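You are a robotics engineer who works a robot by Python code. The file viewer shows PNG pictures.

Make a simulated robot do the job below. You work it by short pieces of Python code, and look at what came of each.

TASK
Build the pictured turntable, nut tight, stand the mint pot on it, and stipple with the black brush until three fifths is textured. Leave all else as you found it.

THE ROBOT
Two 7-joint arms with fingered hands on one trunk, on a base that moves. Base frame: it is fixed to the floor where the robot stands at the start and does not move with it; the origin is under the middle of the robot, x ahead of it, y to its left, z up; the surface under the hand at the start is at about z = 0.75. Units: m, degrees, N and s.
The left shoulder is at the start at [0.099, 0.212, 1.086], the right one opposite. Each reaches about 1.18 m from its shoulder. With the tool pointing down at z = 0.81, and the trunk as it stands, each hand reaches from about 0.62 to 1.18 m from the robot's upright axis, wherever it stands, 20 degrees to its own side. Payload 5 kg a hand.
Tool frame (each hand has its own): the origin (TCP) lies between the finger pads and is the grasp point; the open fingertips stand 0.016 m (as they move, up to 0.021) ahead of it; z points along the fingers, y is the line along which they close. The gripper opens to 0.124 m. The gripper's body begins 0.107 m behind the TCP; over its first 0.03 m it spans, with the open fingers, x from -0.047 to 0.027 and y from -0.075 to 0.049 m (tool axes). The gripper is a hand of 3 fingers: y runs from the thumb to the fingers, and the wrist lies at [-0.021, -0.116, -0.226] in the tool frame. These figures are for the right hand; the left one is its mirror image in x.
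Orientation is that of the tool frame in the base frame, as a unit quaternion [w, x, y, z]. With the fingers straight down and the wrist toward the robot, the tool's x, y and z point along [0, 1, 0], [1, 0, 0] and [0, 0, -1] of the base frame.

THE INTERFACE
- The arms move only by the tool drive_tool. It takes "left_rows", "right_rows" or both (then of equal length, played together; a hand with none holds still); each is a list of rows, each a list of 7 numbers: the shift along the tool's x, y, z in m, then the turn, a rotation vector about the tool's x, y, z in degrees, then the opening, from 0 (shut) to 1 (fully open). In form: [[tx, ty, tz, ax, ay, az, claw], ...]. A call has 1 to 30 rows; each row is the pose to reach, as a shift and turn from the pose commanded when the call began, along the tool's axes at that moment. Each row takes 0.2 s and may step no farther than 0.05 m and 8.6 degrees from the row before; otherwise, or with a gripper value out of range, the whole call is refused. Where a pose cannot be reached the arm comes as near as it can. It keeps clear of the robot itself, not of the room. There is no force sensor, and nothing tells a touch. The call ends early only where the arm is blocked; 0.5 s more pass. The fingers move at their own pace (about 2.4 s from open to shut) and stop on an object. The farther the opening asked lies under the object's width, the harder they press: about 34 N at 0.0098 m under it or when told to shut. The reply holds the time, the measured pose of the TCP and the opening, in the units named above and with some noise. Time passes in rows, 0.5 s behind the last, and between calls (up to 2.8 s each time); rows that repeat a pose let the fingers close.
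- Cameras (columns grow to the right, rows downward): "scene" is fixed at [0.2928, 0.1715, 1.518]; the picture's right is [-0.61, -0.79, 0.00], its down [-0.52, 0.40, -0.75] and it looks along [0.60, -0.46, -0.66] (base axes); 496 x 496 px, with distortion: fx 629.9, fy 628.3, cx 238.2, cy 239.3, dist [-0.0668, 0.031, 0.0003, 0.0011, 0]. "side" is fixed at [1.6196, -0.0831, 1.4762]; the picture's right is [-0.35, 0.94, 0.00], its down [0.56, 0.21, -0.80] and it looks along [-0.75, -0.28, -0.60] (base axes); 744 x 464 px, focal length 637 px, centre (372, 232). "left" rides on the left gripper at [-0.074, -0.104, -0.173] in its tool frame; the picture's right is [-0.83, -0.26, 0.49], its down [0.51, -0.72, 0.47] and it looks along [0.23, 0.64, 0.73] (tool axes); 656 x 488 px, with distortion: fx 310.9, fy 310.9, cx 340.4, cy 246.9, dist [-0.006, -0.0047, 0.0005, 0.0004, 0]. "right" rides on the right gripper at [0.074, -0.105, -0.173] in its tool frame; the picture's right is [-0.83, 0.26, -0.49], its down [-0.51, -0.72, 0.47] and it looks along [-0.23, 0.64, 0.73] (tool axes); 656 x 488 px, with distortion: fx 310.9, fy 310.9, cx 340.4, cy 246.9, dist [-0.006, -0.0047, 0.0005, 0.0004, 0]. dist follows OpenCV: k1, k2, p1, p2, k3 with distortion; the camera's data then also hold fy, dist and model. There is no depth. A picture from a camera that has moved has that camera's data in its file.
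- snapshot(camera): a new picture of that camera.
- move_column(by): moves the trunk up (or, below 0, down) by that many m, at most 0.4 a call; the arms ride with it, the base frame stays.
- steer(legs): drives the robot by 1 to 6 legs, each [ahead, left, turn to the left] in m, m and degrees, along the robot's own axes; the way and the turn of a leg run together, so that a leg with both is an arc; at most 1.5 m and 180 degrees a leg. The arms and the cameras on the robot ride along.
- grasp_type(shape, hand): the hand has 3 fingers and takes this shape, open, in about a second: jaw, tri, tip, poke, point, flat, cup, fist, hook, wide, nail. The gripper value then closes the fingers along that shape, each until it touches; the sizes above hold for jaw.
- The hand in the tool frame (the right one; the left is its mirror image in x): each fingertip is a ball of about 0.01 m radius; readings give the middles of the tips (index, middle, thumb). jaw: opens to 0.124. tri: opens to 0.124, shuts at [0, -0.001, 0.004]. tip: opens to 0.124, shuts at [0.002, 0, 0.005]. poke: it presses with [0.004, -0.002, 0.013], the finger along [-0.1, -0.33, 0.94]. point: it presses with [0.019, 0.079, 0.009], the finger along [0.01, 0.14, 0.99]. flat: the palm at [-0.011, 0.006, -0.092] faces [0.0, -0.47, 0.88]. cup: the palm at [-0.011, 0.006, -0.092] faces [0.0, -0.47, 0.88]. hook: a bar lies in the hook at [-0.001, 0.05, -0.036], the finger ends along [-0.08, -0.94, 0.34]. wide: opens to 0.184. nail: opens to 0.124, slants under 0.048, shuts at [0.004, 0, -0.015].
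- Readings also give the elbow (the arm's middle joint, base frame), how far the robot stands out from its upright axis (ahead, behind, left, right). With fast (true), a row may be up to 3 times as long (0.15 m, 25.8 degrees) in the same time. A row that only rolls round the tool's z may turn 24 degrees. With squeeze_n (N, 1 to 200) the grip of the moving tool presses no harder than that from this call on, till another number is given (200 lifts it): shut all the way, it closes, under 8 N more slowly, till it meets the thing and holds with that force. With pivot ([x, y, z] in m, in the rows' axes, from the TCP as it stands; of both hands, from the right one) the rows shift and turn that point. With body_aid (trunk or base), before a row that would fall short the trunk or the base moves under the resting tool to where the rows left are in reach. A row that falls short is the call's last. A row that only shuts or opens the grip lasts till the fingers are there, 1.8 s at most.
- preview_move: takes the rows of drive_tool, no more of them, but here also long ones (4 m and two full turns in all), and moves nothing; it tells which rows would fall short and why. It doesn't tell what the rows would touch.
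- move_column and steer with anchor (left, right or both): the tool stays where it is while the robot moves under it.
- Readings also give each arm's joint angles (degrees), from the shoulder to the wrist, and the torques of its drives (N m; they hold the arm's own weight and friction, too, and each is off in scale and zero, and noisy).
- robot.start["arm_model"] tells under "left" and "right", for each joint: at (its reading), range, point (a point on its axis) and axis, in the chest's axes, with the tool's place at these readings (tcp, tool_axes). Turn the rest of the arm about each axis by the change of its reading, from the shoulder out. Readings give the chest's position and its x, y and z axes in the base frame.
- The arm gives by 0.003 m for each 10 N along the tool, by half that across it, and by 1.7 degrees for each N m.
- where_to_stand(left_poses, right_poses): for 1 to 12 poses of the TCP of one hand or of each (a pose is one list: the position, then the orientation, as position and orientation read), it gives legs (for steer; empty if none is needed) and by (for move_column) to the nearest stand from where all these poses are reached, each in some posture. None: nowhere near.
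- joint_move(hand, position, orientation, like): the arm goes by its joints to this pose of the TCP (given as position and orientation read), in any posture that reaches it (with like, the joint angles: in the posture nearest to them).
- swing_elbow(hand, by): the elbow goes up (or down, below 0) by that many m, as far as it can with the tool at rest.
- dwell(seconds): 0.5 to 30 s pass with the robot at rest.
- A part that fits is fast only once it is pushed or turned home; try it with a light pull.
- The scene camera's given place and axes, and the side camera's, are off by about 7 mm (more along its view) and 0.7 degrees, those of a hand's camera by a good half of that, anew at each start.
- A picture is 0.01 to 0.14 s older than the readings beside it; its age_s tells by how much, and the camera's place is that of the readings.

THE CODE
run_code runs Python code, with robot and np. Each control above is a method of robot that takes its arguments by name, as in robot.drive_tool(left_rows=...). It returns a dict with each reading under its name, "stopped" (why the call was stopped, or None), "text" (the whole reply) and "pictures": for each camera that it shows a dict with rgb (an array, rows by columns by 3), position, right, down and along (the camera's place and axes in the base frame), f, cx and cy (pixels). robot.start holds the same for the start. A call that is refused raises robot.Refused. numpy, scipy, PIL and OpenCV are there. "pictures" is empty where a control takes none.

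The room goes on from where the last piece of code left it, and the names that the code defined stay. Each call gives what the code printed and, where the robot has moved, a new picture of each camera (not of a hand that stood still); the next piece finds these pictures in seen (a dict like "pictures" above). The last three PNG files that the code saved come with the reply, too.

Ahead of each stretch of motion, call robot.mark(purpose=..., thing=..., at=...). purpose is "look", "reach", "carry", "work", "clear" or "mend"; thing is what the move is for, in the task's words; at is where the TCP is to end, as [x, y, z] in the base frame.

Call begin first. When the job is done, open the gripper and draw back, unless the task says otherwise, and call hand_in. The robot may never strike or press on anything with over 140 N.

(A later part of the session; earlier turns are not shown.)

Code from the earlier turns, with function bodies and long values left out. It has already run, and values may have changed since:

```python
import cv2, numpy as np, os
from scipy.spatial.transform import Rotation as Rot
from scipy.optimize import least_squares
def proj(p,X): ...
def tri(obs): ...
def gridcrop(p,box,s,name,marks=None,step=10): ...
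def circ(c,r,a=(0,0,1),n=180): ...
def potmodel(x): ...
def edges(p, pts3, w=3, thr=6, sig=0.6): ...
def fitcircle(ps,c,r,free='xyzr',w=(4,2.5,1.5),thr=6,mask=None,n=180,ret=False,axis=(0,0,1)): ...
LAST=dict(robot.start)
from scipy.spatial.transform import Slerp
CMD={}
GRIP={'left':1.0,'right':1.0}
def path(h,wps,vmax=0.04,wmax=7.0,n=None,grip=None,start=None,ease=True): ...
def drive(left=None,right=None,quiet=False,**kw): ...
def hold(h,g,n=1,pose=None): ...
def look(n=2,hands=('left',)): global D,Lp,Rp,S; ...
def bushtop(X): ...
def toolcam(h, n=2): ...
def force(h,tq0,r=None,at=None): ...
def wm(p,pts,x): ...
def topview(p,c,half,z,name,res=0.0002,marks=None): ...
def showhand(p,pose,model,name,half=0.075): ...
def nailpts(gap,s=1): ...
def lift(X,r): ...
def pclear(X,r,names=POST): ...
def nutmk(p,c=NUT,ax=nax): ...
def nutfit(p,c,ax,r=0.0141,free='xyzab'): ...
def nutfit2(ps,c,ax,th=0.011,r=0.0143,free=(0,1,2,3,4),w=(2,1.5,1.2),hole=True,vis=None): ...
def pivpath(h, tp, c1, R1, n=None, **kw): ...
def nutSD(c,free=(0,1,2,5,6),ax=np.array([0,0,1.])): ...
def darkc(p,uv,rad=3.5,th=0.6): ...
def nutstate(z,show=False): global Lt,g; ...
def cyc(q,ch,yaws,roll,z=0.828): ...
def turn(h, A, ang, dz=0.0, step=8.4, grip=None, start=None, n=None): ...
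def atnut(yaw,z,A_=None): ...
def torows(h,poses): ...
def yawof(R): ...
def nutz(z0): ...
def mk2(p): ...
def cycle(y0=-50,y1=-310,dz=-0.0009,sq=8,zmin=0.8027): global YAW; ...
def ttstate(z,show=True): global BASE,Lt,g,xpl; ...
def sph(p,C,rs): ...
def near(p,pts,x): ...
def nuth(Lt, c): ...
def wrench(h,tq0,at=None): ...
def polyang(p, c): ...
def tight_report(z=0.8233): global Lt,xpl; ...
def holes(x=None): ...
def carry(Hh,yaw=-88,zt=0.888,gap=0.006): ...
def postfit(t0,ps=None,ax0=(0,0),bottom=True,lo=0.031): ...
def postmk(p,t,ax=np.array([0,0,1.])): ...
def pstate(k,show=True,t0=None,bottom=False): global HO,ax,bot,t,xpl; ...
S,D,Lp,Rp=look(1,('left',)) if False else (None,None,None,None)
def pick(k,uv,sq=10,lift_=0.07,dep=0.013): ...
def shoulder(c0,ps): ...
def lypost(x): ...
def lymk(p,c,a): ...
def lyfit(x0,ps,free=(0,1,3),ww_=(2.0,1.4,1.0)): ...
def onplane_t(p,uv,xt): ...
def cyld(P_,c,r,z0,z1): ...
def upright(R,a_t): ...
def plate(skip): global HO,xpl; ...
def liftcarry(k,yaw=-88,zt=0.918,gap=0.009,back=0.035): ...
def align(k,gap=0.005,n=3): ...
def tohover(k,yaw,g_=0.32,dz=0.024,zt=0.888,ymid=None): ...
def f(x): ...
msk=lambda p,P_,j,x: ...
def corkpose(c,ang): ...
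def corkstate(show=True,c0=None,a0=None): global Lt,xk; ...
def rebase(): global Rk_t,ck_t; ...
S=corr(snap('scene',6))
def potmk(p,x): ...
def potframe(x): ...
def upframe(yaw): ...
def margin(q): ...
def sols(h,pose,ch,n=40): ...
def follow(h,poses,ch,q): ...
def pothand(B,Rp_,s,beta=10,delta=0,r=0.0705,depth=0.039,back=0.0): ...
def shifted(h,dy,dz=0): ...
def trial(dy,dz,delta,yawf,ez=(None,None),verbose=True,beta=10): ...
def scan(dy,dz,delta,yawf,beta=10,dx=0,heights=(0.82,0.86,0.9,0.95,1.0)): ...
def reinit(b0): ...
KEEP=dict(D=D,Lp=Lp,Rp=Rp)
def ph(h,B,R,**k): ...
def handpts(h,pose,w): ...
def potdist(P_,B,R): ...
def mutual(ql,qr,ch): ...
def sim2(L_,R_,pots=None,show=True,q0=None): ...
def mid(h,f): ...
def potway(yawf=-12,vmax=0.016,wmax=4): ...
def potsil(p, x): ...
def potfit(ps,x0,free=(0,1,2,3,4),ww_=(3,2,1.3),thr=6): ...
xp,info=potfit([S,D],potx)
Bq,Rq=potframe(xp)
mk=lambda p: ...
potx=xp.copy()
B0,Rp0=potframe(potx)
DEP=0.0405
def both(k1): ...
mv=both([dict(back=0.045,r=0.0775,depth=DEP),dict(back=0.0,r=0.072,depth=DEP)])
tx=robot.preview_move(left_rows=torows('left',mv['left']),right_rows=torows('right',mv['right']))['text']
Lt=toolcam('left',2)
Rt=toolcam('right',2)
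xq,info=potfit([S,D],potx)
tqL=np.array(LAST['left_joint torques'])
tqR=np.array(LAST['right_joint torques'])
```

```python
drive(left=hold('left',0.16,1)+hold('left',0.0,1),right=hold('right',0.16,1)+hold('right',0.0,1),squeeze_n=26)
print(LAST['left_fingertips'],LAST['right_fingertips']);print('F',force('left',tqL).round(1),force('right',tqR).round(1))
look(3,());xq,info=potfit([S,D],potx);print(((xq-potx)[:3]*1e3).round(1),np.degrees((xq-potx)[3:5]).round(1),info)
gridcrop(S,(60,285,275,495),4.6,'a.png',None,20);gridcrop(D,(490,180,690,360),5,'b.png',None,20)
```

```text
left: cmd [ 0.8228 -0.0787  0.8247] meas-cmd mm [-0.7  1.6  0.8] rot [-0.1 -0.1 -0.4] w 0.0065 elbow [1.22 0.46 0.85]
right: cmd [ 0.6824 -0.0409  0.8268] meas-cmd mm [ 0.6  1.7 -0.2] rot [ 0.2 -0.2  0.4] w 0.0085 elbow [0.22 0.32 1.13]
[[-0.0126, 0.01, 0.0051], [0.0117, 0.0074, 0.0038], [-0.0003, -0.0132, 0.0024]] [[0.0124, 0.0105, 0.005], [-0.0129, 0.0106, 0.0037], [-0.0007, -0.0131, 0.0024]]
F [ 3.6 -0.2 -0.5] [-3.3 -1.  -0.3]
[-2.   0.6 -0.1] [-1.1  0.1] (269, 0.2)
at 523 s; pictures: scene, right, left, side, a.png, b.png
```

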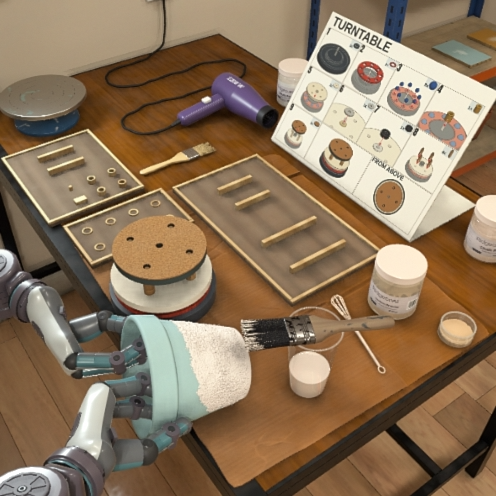

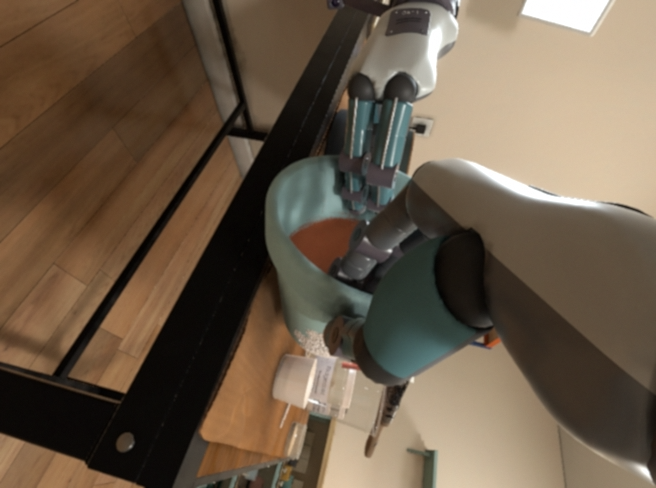

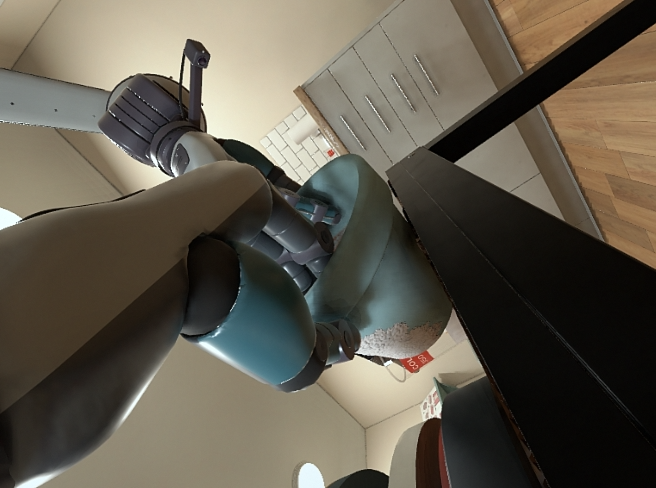

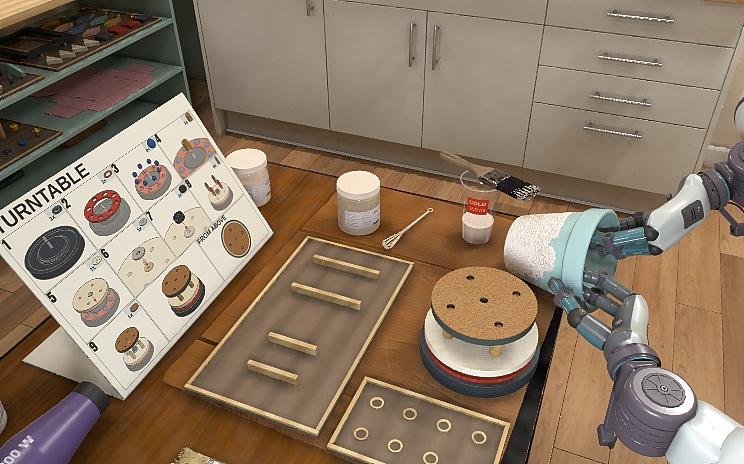

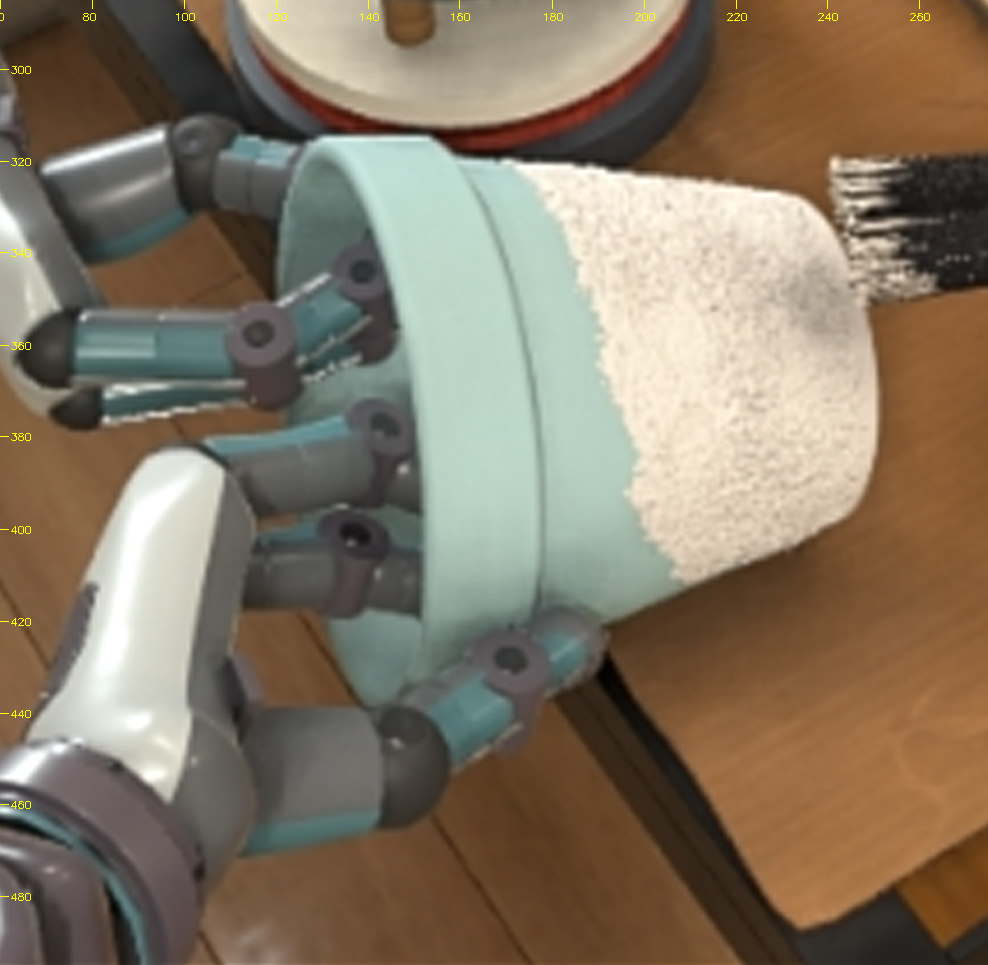

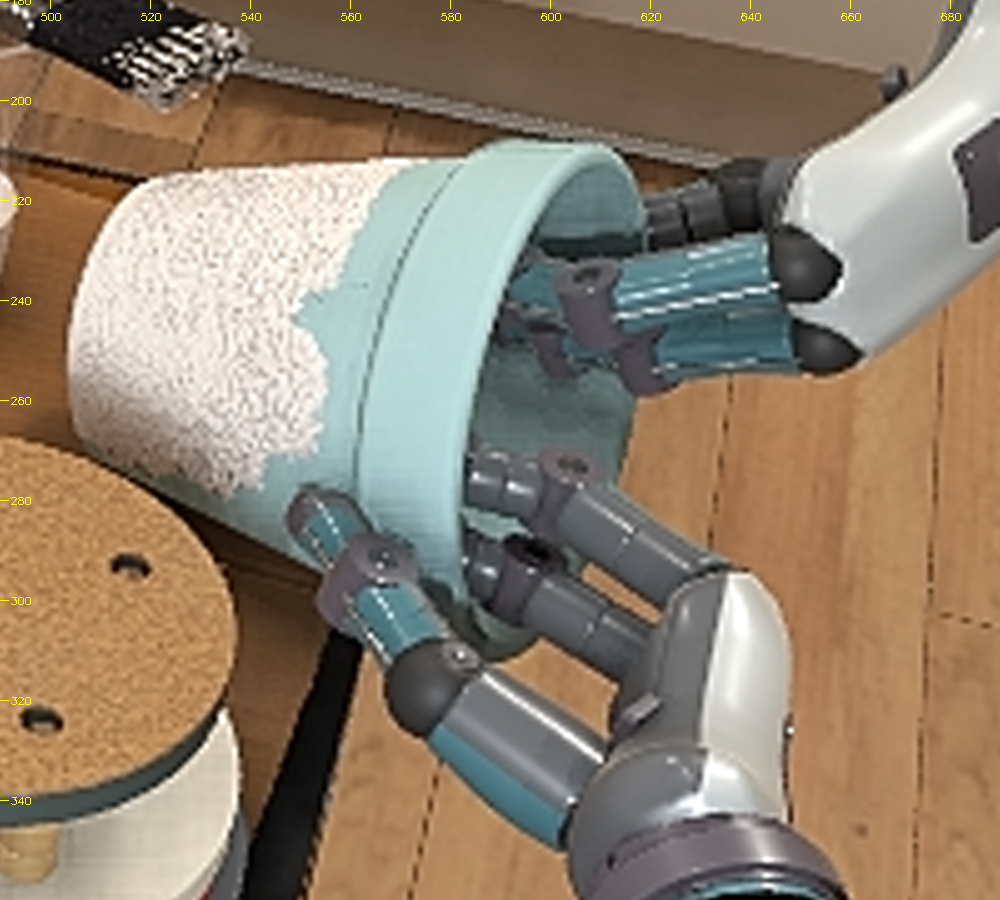

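```python
S0_,D0_=KEEP['S'],KEEP['D2']
cA=tri([(S0_,(241,319.5)),(D0_,(523,201))]);cB=tri([(S0_,(249,351)),(D0_,(539,189))]);hE=tri([(S0_,(393.5,321)),(D0_,(440,153))]);print(cA,cB,hE)
cA,cB,hE=cA[0],cB[0],hE[0];bm=(cA+cB)/2
brushpts=np.vstack([np.linspace(c,c+0.45*(hE-bm),12)+(0,0,dz_) for c in np.linspace(cA,cB,5) for dz_ in(-0.008,0.008)]+[np.linspace(bm,hE,20)])
ttpts=np.vstack([circ((0.9425,-0.176,0.8585),0.074,n=60),circ((0.9425,-0.176,0.8435),0.074,n=60),circ((0.9425,-0.176,0.805),0.082,n=60),circ((0.9425,-0.176,0.8585),0.04,n=30)])
B1=np.array([0.9425,-0.1757,0.8586])
HREL={h:(Rp0.T@(CMD[h][0]-B0),Rp0.T@CMD[h][1]) for h in CMD}
def potrows(way): return {h:[(B+R@HREL[h][0],R@HREL[h][1],0.0) for B,R,_ in way] for h in CMD}
way=potway();mv=potrows(way);print(len(way))
for (B,R,_),l in zip(way,mv['left']):
    print(B.round(3),'elev %.0f'%np.degrees(np.arcsin(R[2,2])),'brush %.3f tt %.3f'%(potdist(brushpts,B,R).min(),potdist(ttpts,B,R).min()),'low z %.3f'%min(circ(B,0.0505,R[:,2])[:,2].min(),9),'hand-tt %.3f'%np.linalg.norm(handpts('left',l[:2],0.012)[0][:,None]-ttpts[None],axis=2).min())
sim2(mv['left'],mv['right'],[(B,R) for B,R,_ in way])
```

```text
(array([ 0.7204, -0.166 ,  0.8905]), [array([-1.5,  1. ]), array([-1.2, -0.8])]) (array([ 0.6739, -0.1454,  0.8889]), [array([-0.2,  0.1]), array([-0.1, -0.1])]) (array([ 0.602 , -0.3372,  0.8813]), [array([ 0.5, -0.4]), array([0.3, 0.3])])
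29
[ 0.726 -0.156  0.805] elev 14 brush 0.025 tt 0.071 low z 0.756 hand-tt 0.063
[ 0.729 -0.143  0.812] elev 17 brush 0.024 tt 0.075 low z 0.764 hand-tt 0.075
[ 0.733 -0.134  0.817] elev 21 brush 0.024 tt 0.077 low z 0.770 hand-tt 0.079
[ 0.737 -0.126  0.821] elev 25 brush 0.027 tt 0.078 low z 0.775 hand-tt 0.081
[ 0.74  -0.119  0.824] elev 29 brush 0.030 tt 0.079 low z 0.780 hand-tt 0.084
[ 0.744 -0.112  0.827] elev 33 brush 0.034 tt 0.079 low z 0.784 hand-tt 0.087
[ 0.748 -0.106  0.829] elev 37 brush 0.038 tt 0.078 low z 0.789 hand-tt 0.090
[ 0.752 -0.101  0.832] elev 40 brush 0.041 tt 0.077 low z 0.793 hand-tt 0.092
[ 0.756 -0.098  0.834] elev 44 brush 0.043 tt 0.076 low z 0.798 hand-tt 0.093
[ 0.761 -0.096  0.837] elev 48 brush 0.045 tt 0.073 low z 0.803 hand-tt 0.094
[ 0.766 -0.095  0.841] elev 52 brush 0.045 tt 0.069 low z 0.809 hand-tt 0.094
[ 0.771 -0.095  0.845] elev 56 brush 0.046 tt 0.064 low z 0.816 hand-tt 0.095
[ 0.777 -0.096  0.85 ] elev 60 brush 0.046 tt 0.059 low z 0.824 hand-tt 0.097
[ 0.783 -0.097  0.856] elev 63 brush 0.047 tt 0.053 low z 0.833 hand-tt 0.100
[ 0.79  -0.099  0.861] elev 67 brush 0.049 tt 0.047 low z 0.842 hand-tt 0.104
[ 0.797 -0.101  0.867] elev 71 brush 0.052 tt 0.041 low z 0.850 hand-tt 0.108
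[ 0.805 -0.104  0.871] elev 75 brush 0.055 tt 0.035 low z 0.858 hand-tt 0.112
[ 0.813 -0.106  0.875] elev 79 brush 0.059 tt 0.029 low z 0.865 hand-tt 0.116
[ 0.822 -0.109  0.878] elev 83 brush 0.063 tt 0.025 low z 0.871 hand-tt 0.119
[ 0.834 -0.114  0.879] elev 85 brush 0.071 tt 0.021 low z 0.874 hand-tt 0.122
[ 0.848 -0.122  0.88 ] elev 86 brush 0.080 tt 0.020 low z 0.877 hand-tt 0.123
[ 0.861 -0.13   0.881] elev 87 brush 0.089 tt 0.021 low z 0.878 hand-tt 0.124
[ 0.873 -0.139  0.881] elev 88 brush 0.099 tt 0.022 low z 0.880 hand-tt 0.125
[ 0.886 -0.147  0.882] elev 89 brush 0.110 tt 0.023 low z 0.881 hand-tt 0.125
[ 0.899 -0.155  0.882] elev 90 brush 0.122 tt 0.023 low z 0.882 hand-tt 0.125
code238:11: RuntimeWarning: invalid value encountered in arcsin
  print(B.round(3),'elev %.0f'%np.degrees(np.arcsin(R[2,2])),'brush %.3f tt %.3f'%(potdist(brushpts,B,R).min(),potdist(ttpts,B,R).min()),'low z %.3f'%min(circ(B,0.0505,R[:,2])[:,2].min(),9),'hand-tt %.3f'%np.linalg.norm(handpts('left',l[:2],0.012)[0][:,None]-ttpts[None],axis=2).min())
[ 0.913 -0.162  0.881] elev nan brush 0.135 tt 0.022 low z 0.881 hand-tt 0.124
[ 0.926 -0.168  0.877] elev nan brush 0.147 tt 0.018 low z 0.877 hand-tt 0.120
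[ 0.938 -0.174  0.872] elev nan brush 0.158 tt 0.014 low z 0.872 hand-tt 0.115
[ 0.942 -0.176  0.871] elev nan brush 0.162 tt 0.012 low z 0.871 hand-tt 0.114
     err margin q6 fingers-pot arm-pot | the same right | mutual
[[  0.     44.044  40.215  -0.008   0.02    0.     19.393 -39.562  -0.01    0.02    0.037]
 [  0.     39.854  36.864  -0.008   0.02    0.     16.685 -39.208  -0.01    0.02    0.037]
 [  0.     36.608  33.978  -0.008   0.02    0.     14.919 -38.391  -0.01    0.02    0.037]
 [  0.     33.911  31.68   -0.008   0.02    0.     13.703 -37.434  -0.01    0.02    0.037]
 [  0.     31.635  30.105  -0.008   0.02    0.     12.932 -36.36   -0.01    0.02    0.037]
 [  0.     29.778  29.452  -0.008   0.02    0.     12.606 -35.146  -0.01    0.02    0.037]
 [  0.     28.345  29.838  -0.008   0.02    0.     12.723 -33.776  -0.01    0.02    0.037]
 [  0.     27.345  31.199  -0.008   0.02    0.     13.286 -32.236  -0.01    0.02    0.037]
 [  0.     26.794  33.312  -0.008   0.02    0.     14.298 -30.509  -0.01    0.02    0.037]
 [  0.     26.711  35.933  -0.008   0.02    0.     15.767 -28.571  -0.01    0.02    0.037]
 [  0.     27.118  38.887  -0.008   0.02    0.     17.696 -26.394  -0.01    0.02    0.037]
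 [  0.     27.912  42.04   -0.008   0.02    0.     19.975 -24.056  -0.01    0.02    0.037]
 [  0.     29.044  45.307  -0.008   0.02    0.     20.698 -21.915  -0.01    0.02    0.037]
 [  0.     30.53   48.64   -0.008   0.02    0.     19.089 -21.413  -0.01    0.02    0.037]
 [  0.     32.374  52.002  -0.008   0.02    0.     21.201 -24.1    -0.01    0.02    0.037]
 [  0.     34.572  55.367  -0.008   0.02    0.     24.846 -28.242  -0.01    0.02    0.037]
 [  0.     37.115  58.713  -0.008   0.02    0.     28.132 -32.414  -0.01    0.02    0.037]
 [  0.     39.993  62.024  -0.008   0.02    0.     30.874 -36.429  -0.01    0.02    0.037]
 [  0.     43.196  65.29   -0.008   0.02    0.     33.14  -40.287  -0.01    0.02    0.037]
 [  0.     45.841  67.638  -0.008   0.02    0.     33.026 -42.339  -0.01    0.02    0.037]
 [  0.     45.581  69.419  -0.008   0.02    0.     31.586 -43.454  -0.01    0.02    0.037]
 [  0.     43.852  71.148  -0.008   0.02    0.     30.292 -44.555  -0.01    0.02    0.037]
 [  0.     42.127  72.873  -0.008   0.02    0.     29.079 -45.686  -0.01    0.02    0.037]
 [  0.     40.378  74.622  -0.008   0.02    0.     27.913 -46.869  -0.01    0.02    0.037]
 [  0.     38.577  76.423  -0.008   0.02    0.     26.763 -48.119  -0.01    0.02    0.037]
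 [  0.     37.522  77.478  -0.008   0.02    0.     26.521 -48.172  -0.01    0.02    0.037]
 [  0.     36.6    78.4    -0.008   0.02    0.     26.369 -48.085  -0.01    0.02    0.037]
 [  0.     35.798  79.202  -0.008   0.02    0.     26.251 -47.991  -0.01    0.02    0.037]
 [  0.     35.515  79.485  -0.008   0.02    0.     26.213 -47.957  -0.01    0.02    0.037]]
left [ 77.  41. -43.  79. -71.  79.  95.] [1.34 0.21 1.08]
right [ 116.   28. -108.   78.  138.  -48.  -44.] [0.42 0.1  1.3 ]
at 523 s; pictures: none, as the robot has not moved
```

```python
robot.mark(purpose="carry",thing="mint pot",at=[1.013,-0.191,0.967])
tx=robot.preview_move(left_rows=torows('left',mv['left']),right_rows=torows('right',mv['right']))['text'];print(tx[:60]);assert tx.startswith('every row')
drive(left=mv['left'][:5],right=mv['right'][:5])
def potguess(B,R):
    x=potx.copy();x[:3]=B;a=R[:,2];x[3]=np.arctan2(a[1],a[0]);x[4]=np.arcsin(min(a[2],1-1e-9));return x
look(3,());xg=potguess(*way[4][:2]);xq,info=potfit([S,D],xg,ww_=(5,3,2,1.3));print(((xq-xg)[:3]*1e3).round(1),np.degrees((xq-xg)[3:5]).round(1),info)
print(LAST['left_fingertips'],LAST['right_fingertips']);print('F',force('left',tqL).round(1),force('right',tqR).round(1))
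```

```text
every row is in reach
left fingertips at the last pose, as n
left: cmd [ 0.8353 -0.0452  0.875 ] meas-cmd mm [-1.5  2.1 -3.5] rot [ 0.5  0.  -0.4] w 0.0056 elbow [1.32 0.43 0.91]
right: cmd [ 0.6943 -0.0095  0.8778] meas-cmd mm [ 1.   0.3 -2.8] rot [ 0.2 -0.6  0.3] w 0.008 elbow [0.21 0.3  1.19]
[-1.4  3.5 -9.9] [-1.1  3.4] (248, 0.26)
[[-0.0126, 0.01, 0.0051], [0.0114, 0.0081, 0.0042], [-0.0003, -0.0132, 0.0024]] [[0.0124, 0.0105, 0.005], [-0.0129, 0.0106, 0.0037], [-0.0007, -0.0131, 0.0024]]
F [16.8  1.9  7.1] [ 3.2 -8.3 -1.7]
at 524 s; pictures: scene, right, left, side
```

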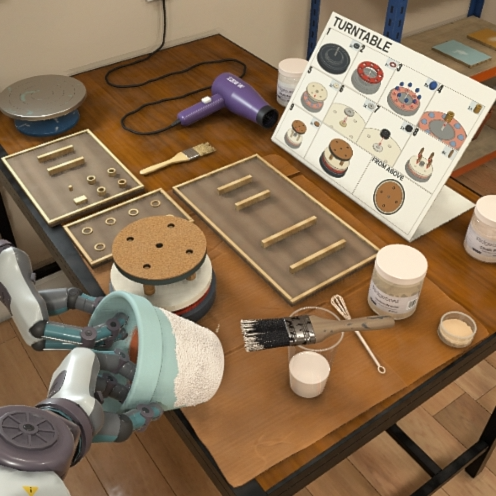

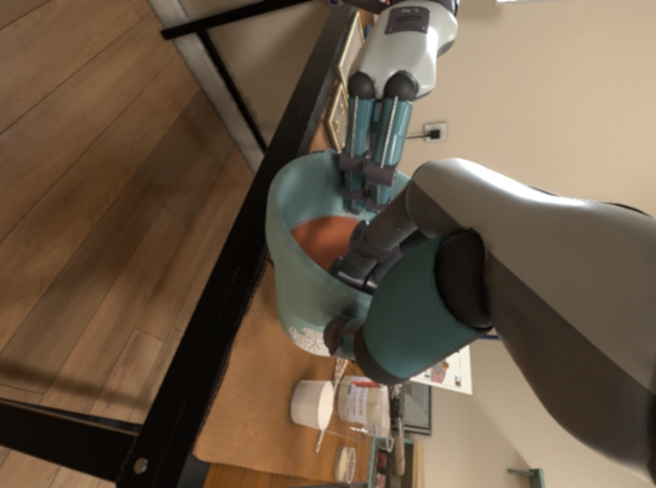

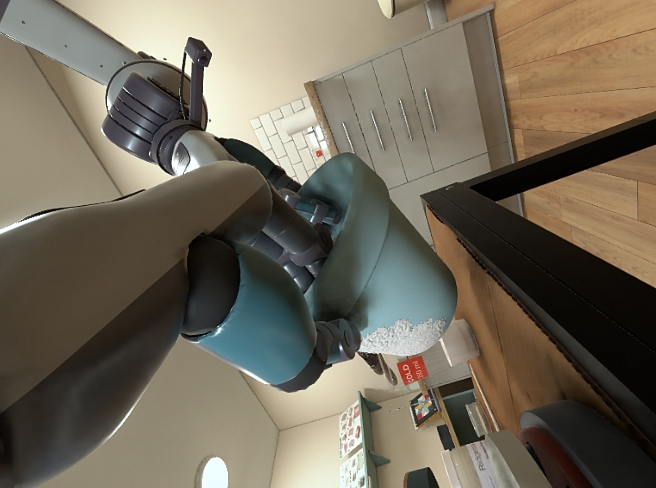

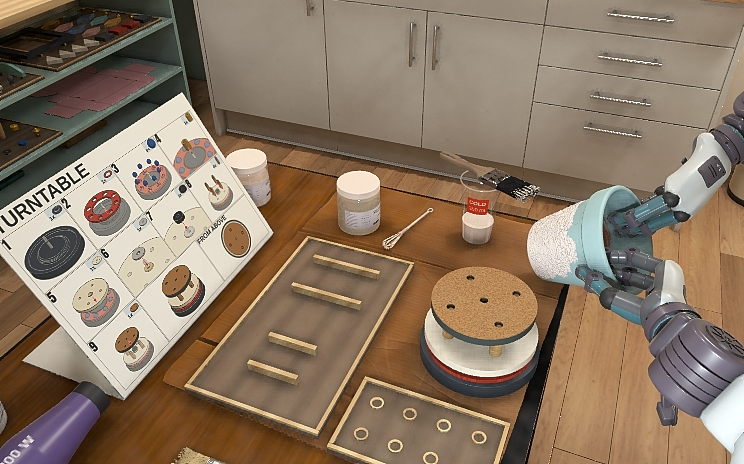

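```python
Rf=upframe(-12);sl=Slerp([0,1],Rot.from_matrix([Rp0,Rf]))
W=[(np.array([0.765,-0.095,0.843]),0.5),(np.array([0.822,-0.11,0.884]),0.88),(np.array([0.895,-0.153,0.887]),0.965),(B1+(0,0,0.016),0.965)]
way2=path('left',[(b,sl(f).as_matrix()) for b,f in W],start=way[4][:2],vmax=0.016,wmax=4);mv=potrows(way2);print(len(way2))
sim2(mv['left'],mv['right'],[(B,R) for B,R,_ in way2],show=False)
tx=robot.preview_move(left_rows=torows('left',mv['left']),right_rows=torows('right',mv['right']))['text'];print(tx[:60]);assert tx.startswith('every row')
drive(**mv);PB=way2[-1][:2]
print(LAST['left_fingertips'],LAST['right_fingertips'],LAST['left_joint angles'],LAST['right_joint angles'])
look(4,('left','right'))
```

```text
24
left [ 75.  42. -42.  82. -71.  78.  94.] [1.34 0.22 1.08]
right [ 118.   29. -109.   82.  135.  -45.  -42.] [0.42 0.1  1.31]
every row is in reach
left fingertips at the last pose, as n
left: cmd [ 1.0154 -0.185   0.9825] meas-cmd mm [-3.6  0.5 -3.6] rot [-0.1  0.4  0.1] w 0.0049 elbow [1.34 0.23 1.07]
right: cmd [ 0.8728 -0.1566  0.983 ] meas-cmd mm [ 0.3 -0.5 -3.4] rot [-0.1 -0.5 -0.3] w 0.0071 elbow [0.41 0.11 1.29]
[[-0.0119, 0.0104, 0.005], [0.0118, 0.0079, 0.0039], [-0.0006, -0.0142, 0.0018]] [[0.0123, 0.0084, 0.0031], [-0.0125, 0.0114, 0.0043], [0.0008, -0.0148, 0.0027]] [74.5, 41.6, -41.9, 81.7, -71.9, 77.5, 93.5] [114.7, 29.6, -105.4, 81.8, 131.6, -46.0, -41.1]
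at 529 s; pictures: scene, right, left, side
```

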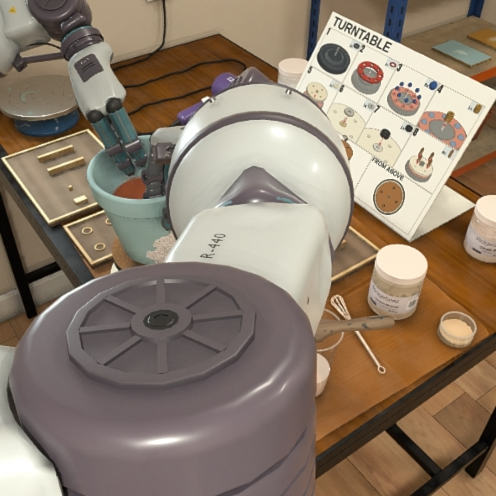

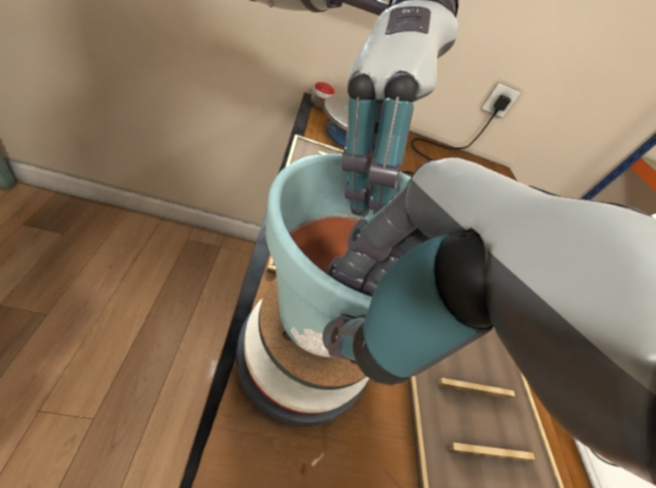

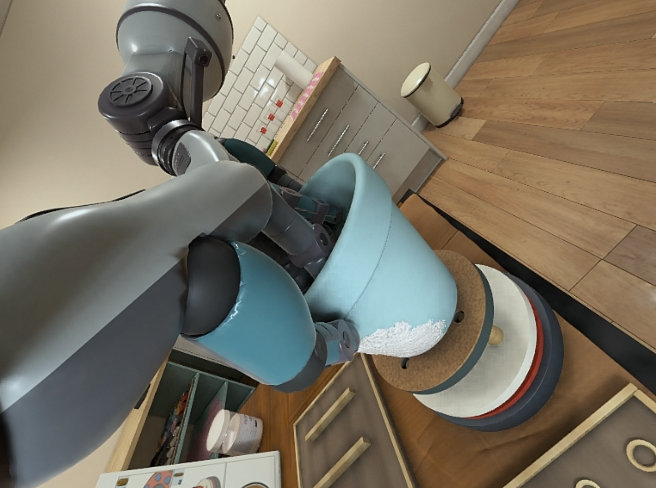

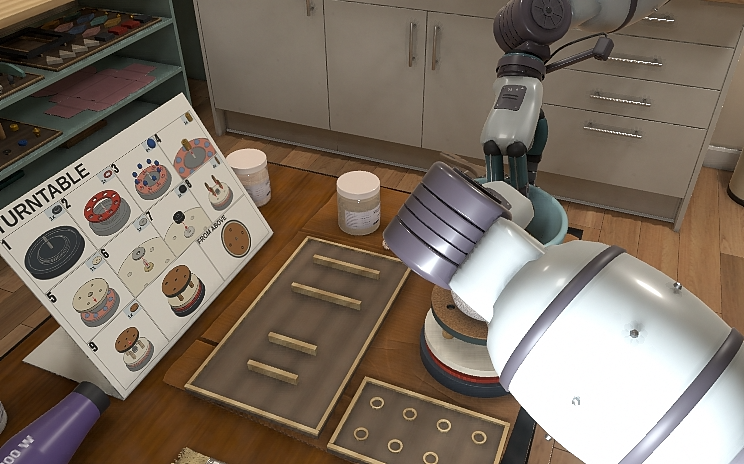

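```python
def upx(y):
    a=np.array([y[3],y[4],1.]);a/=np.linalg.norm(a);x=potx.copy();x[:3]=y[:3];x[3]=np.arctan2(a[1],a[0]);x[4]=np.arcsin(min(a[2],1-1e-12));return x
def upfit(ps,y0,free=(0,1,2,3,4),ww_=(4,2.5,1.5),thr=6,mask=None):
    y=np.array(y0,float);free=list(free)
    fr=lambda y:(y[:3],Rot.from_rotvec([-y[4],y[3],0]).as_matrix())
    for ww in ww_:
        Cs=[potsil(p,upx(y)) for p in ps];E=[[edges(p,c,ww,thr) for c in C] for p,C in zip(ps,Cs)];B,R=fr(y);Ls=[[(c-B)@R for c in C] for C in Cs]
        if mask: E=[[(e,n,ok&mask(p,e)) for e,n,ok in Ep] for p,Ep in zip(ps,E)]
        def f(v):
            z=y.copy();z[free]=v;B,R=fr(z);return np.concatenate([((proj(p,B+l@R.T)-e)*n).sum(1)[ok] for p,Ep,Lp_ in zip(ps,E,Ls) for l,(e,n,ok) in zip(Lp_,Ep)])
        s=least_squares(f,y[free],loss='cauchy',f_scale=0.5,x_scale=np.array([1e-3]*3+[0.01]*2)[free]);y[free]=s.x
    return y,(len(s.fun),round(float(np.median(np.abs(s.fun))),2))
Lm,Rm=Lp,Rp   # hand cameras at their measured poses
def hm(p,e): return (e[:,0]>362)|((e[:,0]>315)&(e[:,1]<185)) if p is Lm else (e[:,0]<325) if p is Rm else (e[:,0]<135) if p is S else np.ones(len(e),bool)
y,info=upfit([Lm,Rm,S],np.r_[B1+(0,0,0.011),1e-3,1e-3],mask=hm,ww_=(6,4,2.5,1.5));print(y[:3].round(4),np.degrees(y[3:]).round(1),info)
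for p in (Lm,Rm):
    x,info=fitcircle([p],np.array([0.9423,-0.1762,0.8586]),0.074,'xy',w=(4,2,1.3),thr=6);print('cork',x.round(4),info)
mk=lambda p:proj(p,np.vstack(potsil(p,upx(y))+[circ((0.9423,-0.1762,0.8586),0.074,n=80)]))
gridcrop(Lm,(300,140,580,440),3.4,'a.png',mk(Lm),20);gridcrop(Rm,(220,140,420,440),3.4,'b.png',mk(Rm),20);gridcrop(S,(75,125,200,290),6,'c.png',mk(S),10)
```

```text
[ 0.9381 -0.173   0.8683] [4.7 0.3] (151, 0.27)
cork [ 0.9423 -0.1773  0.8586  0.074 ] (117, 0.21)
cork [ 0.9408 -0.176   0.8586  0.074 ] (66, 0.2)
at 529 s; pictures: a.png, b.png, c.png
```

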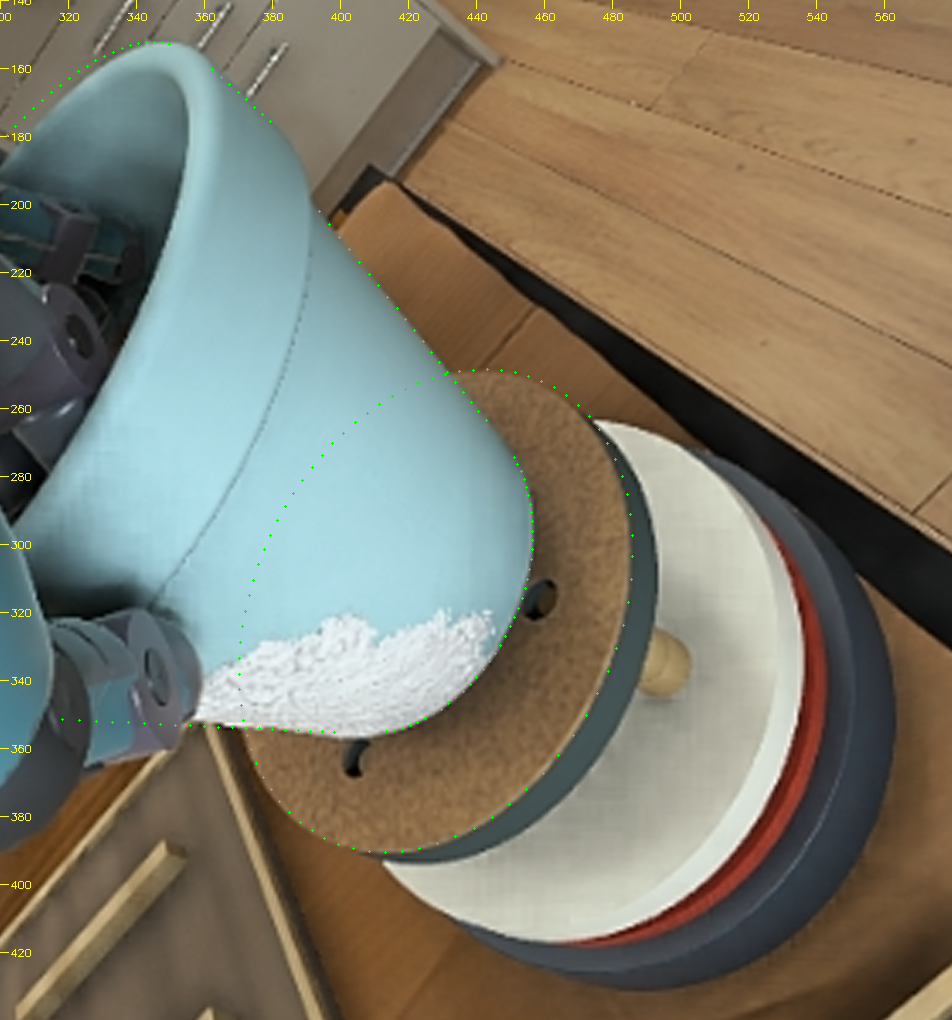

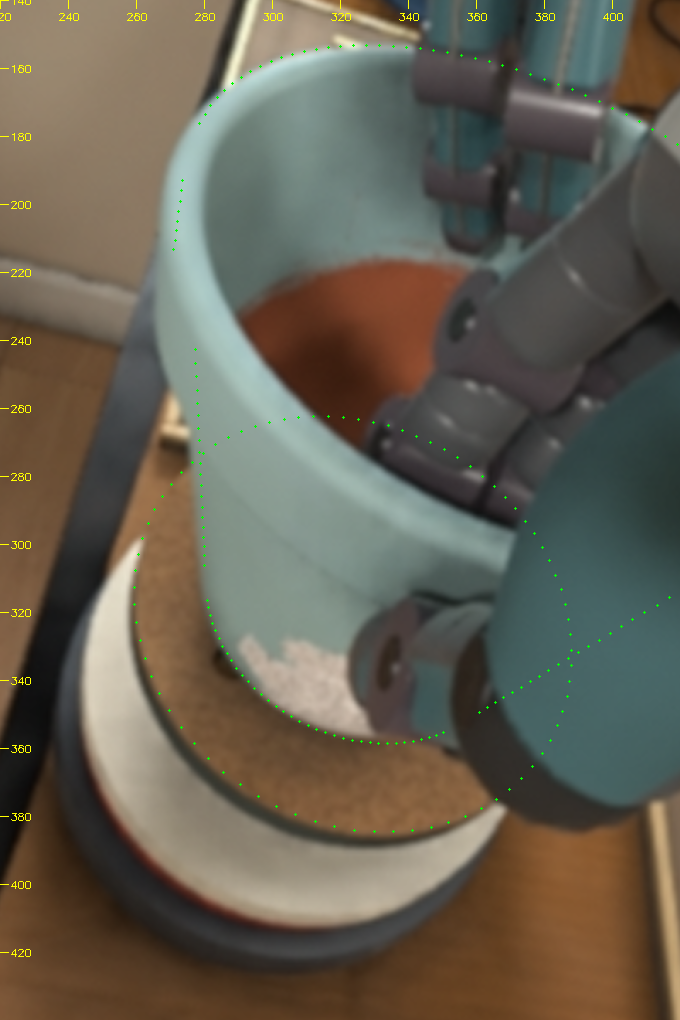

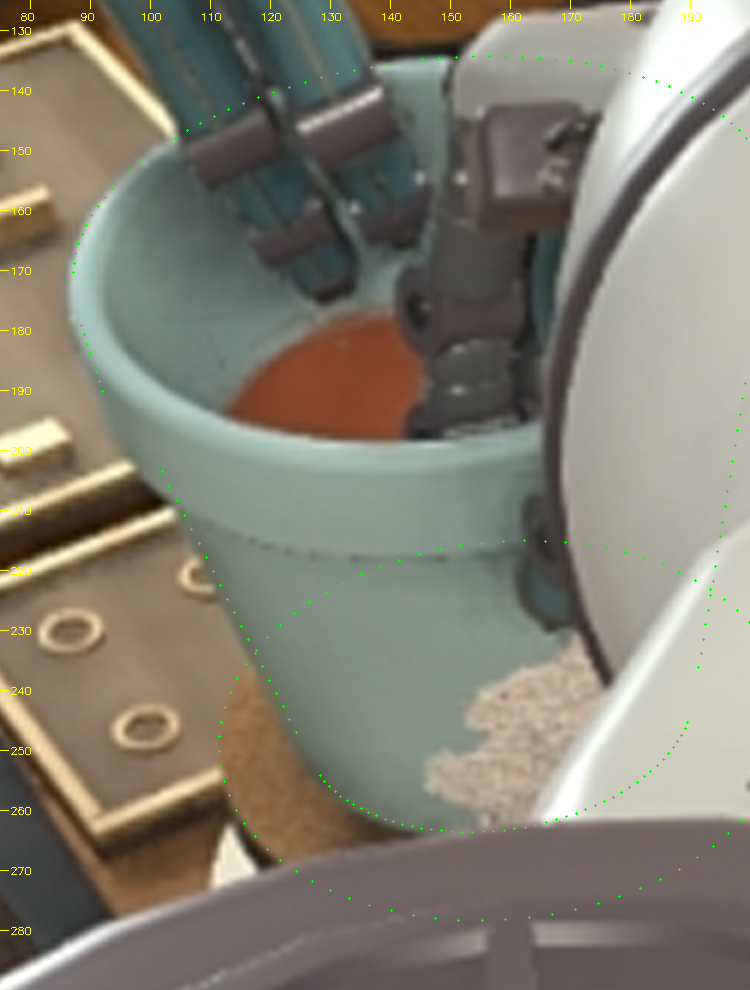

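```python
cl_pts={id(Lm):[(391.3,203),(389,230),(381,260),(369,285),(355,307),(346,317)],id(S):[(111,214),(123,216.3),(140,217.8),(158,217)],id(Rm):[(297,289),(310,299),(322,306)]}
def upfit2(ps,y0,cl_pts,mask,ww_=(5,3,2,1.3),thr=6):
    y=np.array(y0,float);fr=lambda y:(y[:3],Rot.from_rotvec([-y[4],y[3],0]).as_matrix())
    for ww in ww_:
        Cs=[[c for i,c in enumerate(potsil(p,upx(y))) if i!=4] for p in ps];E=[[edges(p,c,ww,thr) for c in C] for p,C in zip(ps,Cs)];B,R=fr(y);Ls=[[(c-B)@R for c in C] for C in Cs]
        E=[[(e,n,ok&mask(p,e)) for e,n,ok in Ep] for p,Ep in zip(ps,E)]
        def f(z):
            B,R=fr(z);r=[((proj(p,B+l@R.T)-e)*n).sum(1)[ok] for p,Ep,Lp_ in zip(ps,E,Ls) for l,(e,n,ok) in zip(Lp_,Ep)]
            for p in ps:
                C=proj(p,circ(B+0.116*R[:,2],0.081,R[:,2],n=1440))
                r.append(np.array([np.linalg.norm(C-u,axis=1).min() for u in cl_pts.get(id(p),[])]*3))
            return np.concatenate(r)
        s=least_squares(f,y,loss='soft_l1',f_scale=0.7,x_scale=np.array([1e-3]*3+[0.01]*2),diff_step=None);y=s.x
    return y,(len(s.fun),round(float(np.median(np.abs(s.fun))),2))
y,info=upfit2([Lm,Rm,S],np.r_[0.9405,-0.174,0.869,0.02,1e-3],cl_pts,hm);print(y[:3].round(4),np.degrees(y[3:]).round(1),info)
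Rr=Rot.from_rotvec([-y[4],y[3],0]).as_matrix()
mk=lambda p:proj(p,np.vstack(potsil(p,upx(y))+[circ(y[:3]+0.116*Rr[:,2],0.081,Rr[:,2],n=80)]))
gridcrop(Lm,(300,140,500,380),4.2,'a.png',mk(Lm),20);gridcrop(Rm,(250,140,420,380),4.2,'b.png',mk(Rm),20);gridcrop(S,(75,125,200,290),6,'c.png',mk(S),10)
print('expected',PB[0],np.degrees(PB[1][:2,2]))
```

```text
[ 0.9392 -0.1736  0.8679] [2.3 1.4] (151, 0.4)
expected [ 0.9425 -0.1757  0.8746] [0.6391 2.6331]
at 529 s; pictures: a.png, b.png, c.png
```

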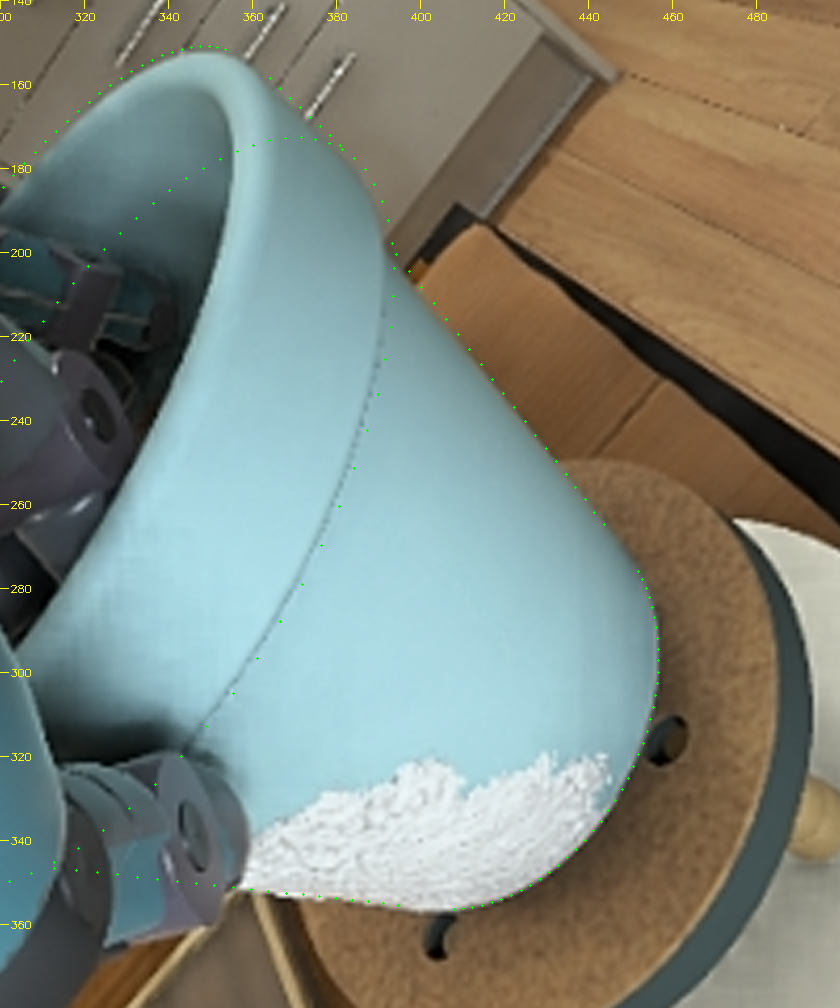

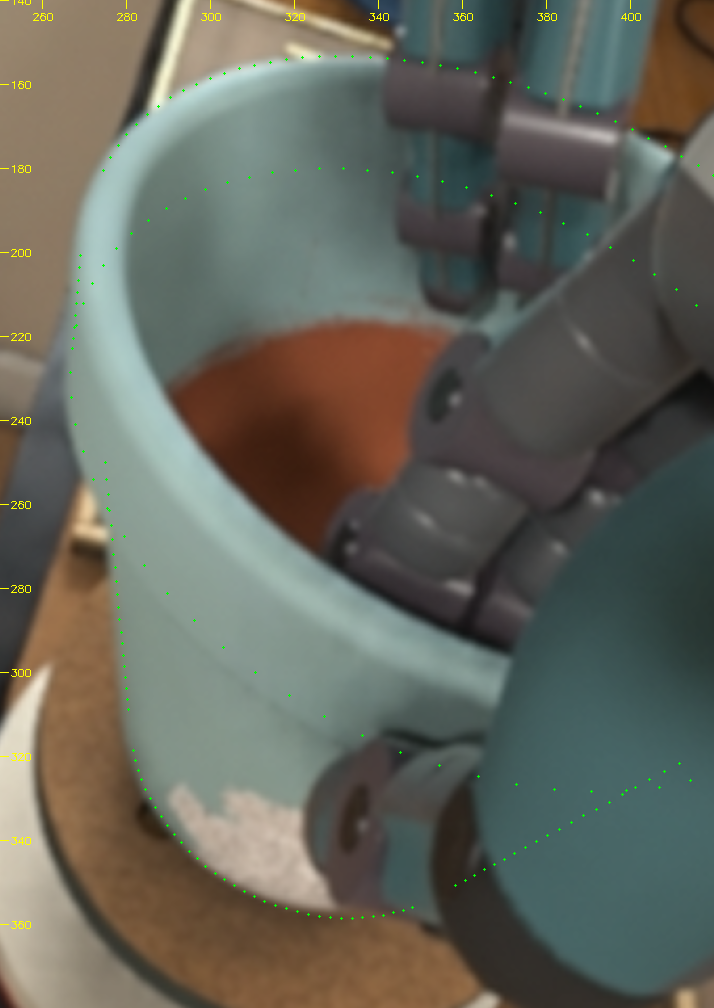

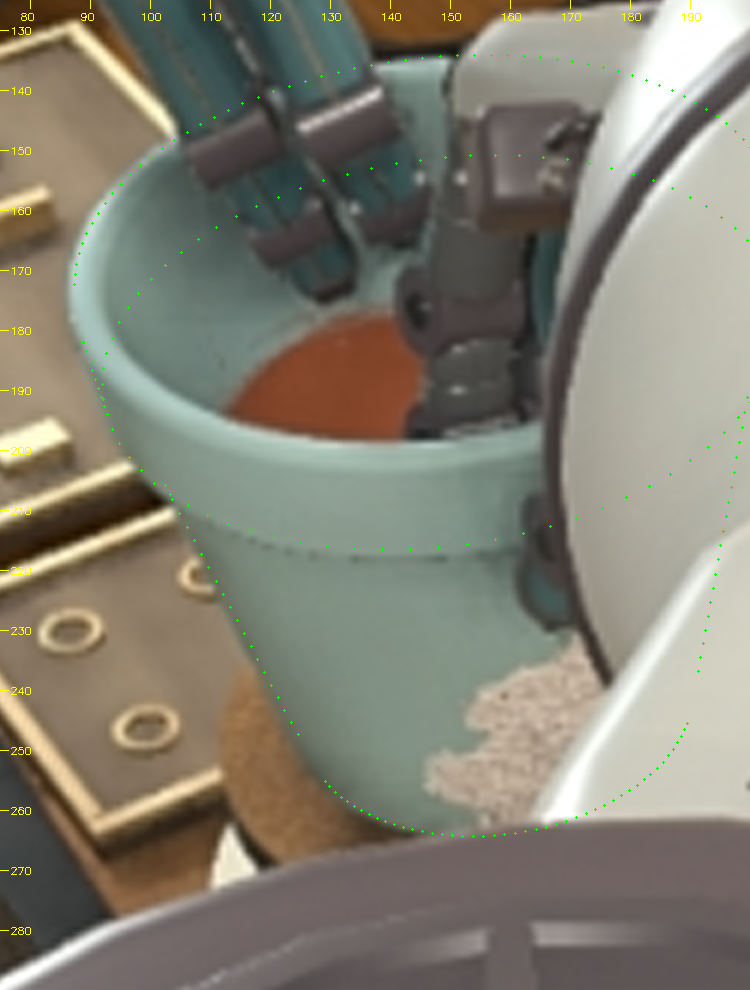

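```python
def potmove(shift,rot,about,n=3):
    Rr=Rot.from_rotvec(np.radians(rot)).as_matrix();out={}
    for h in CMD:
        P0,R0=CMD[h];out[h]=path(h,[(about+shift+Rr@(P0-about),Rr@R0)],n=n,grip=GRIP[h])
    return out
mv=potmove(np.array([0.0027,-0.0026,-0.005]),[0.9,-1.9,0],y[:3],n=4)
drive(**mv);tqL=np.array(LAST['left_joint torques']);tqR=np.array(LAST['right_joint torques'])
look(4,('left','right'));Lm,Rm=Lp,Rp
cl2={id(Lm):cl_pts[list(cl_pts)[0]],id(Rm):cl_pts[list(cl_pts)[2]]}
y,info=upfit2([Lm,Rm,S],np.r_[0.942,-0.176,0.863,0.003,1e-3],cl2,hm);print(y[:3].round(4),np.degrees(y[3:]).round(1),info)
for p in (Lm,Rm):
    x,info=fitcircle([p],np.array([0.9423,-0.1762,0.8586]),0.074,'xy',w=(4,2,1.3),thr=6);print('cork',x.round(4),info)
mk=lambda p:proj(p,np.vstack(potsil(p,upx(y))+[circ((0.9423,-0.1762,0.8586),0.0505,n=40)]))
gridcrop(Lm,(340,220,520,410),5,'a.png',mk(Lm),20);gridcrop(Rm,(250,250,400,400),5,'b.png',mk(Rm),20);gridcrop(S,(75,125,200,290),6,'c.png',mk(S),10)
```

```text
left: cmd [ 1.0143 -0.1894  0.9798] meas-cmd mm [-1.9  0.1 -3.2] rot [-0.1  0.5  0.3] w 0.0049 elbow [1.34 0.22 1.08]
right: cmd [ 0.8717 -0.161   0.976 ] meas-cmd mm [ 2.4  1.8 -4.1] rot [-0.  -0.5 -0.1] w 0.0071 elbow [0.41 0.1  1.27]
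[ 0.942  -0.1753  0.8636] [0.3 0.2] (173, 0.36)
cork [ 0.9422 -0.1767  0.8586  0.074 ] (115, 0.22)
cork [ 0.9398 -0.1763  0.8586  0.074 ] (66, 0.25)
at 531 s; pictures: scene, right, left, side, a.png, b.png, c.png
```

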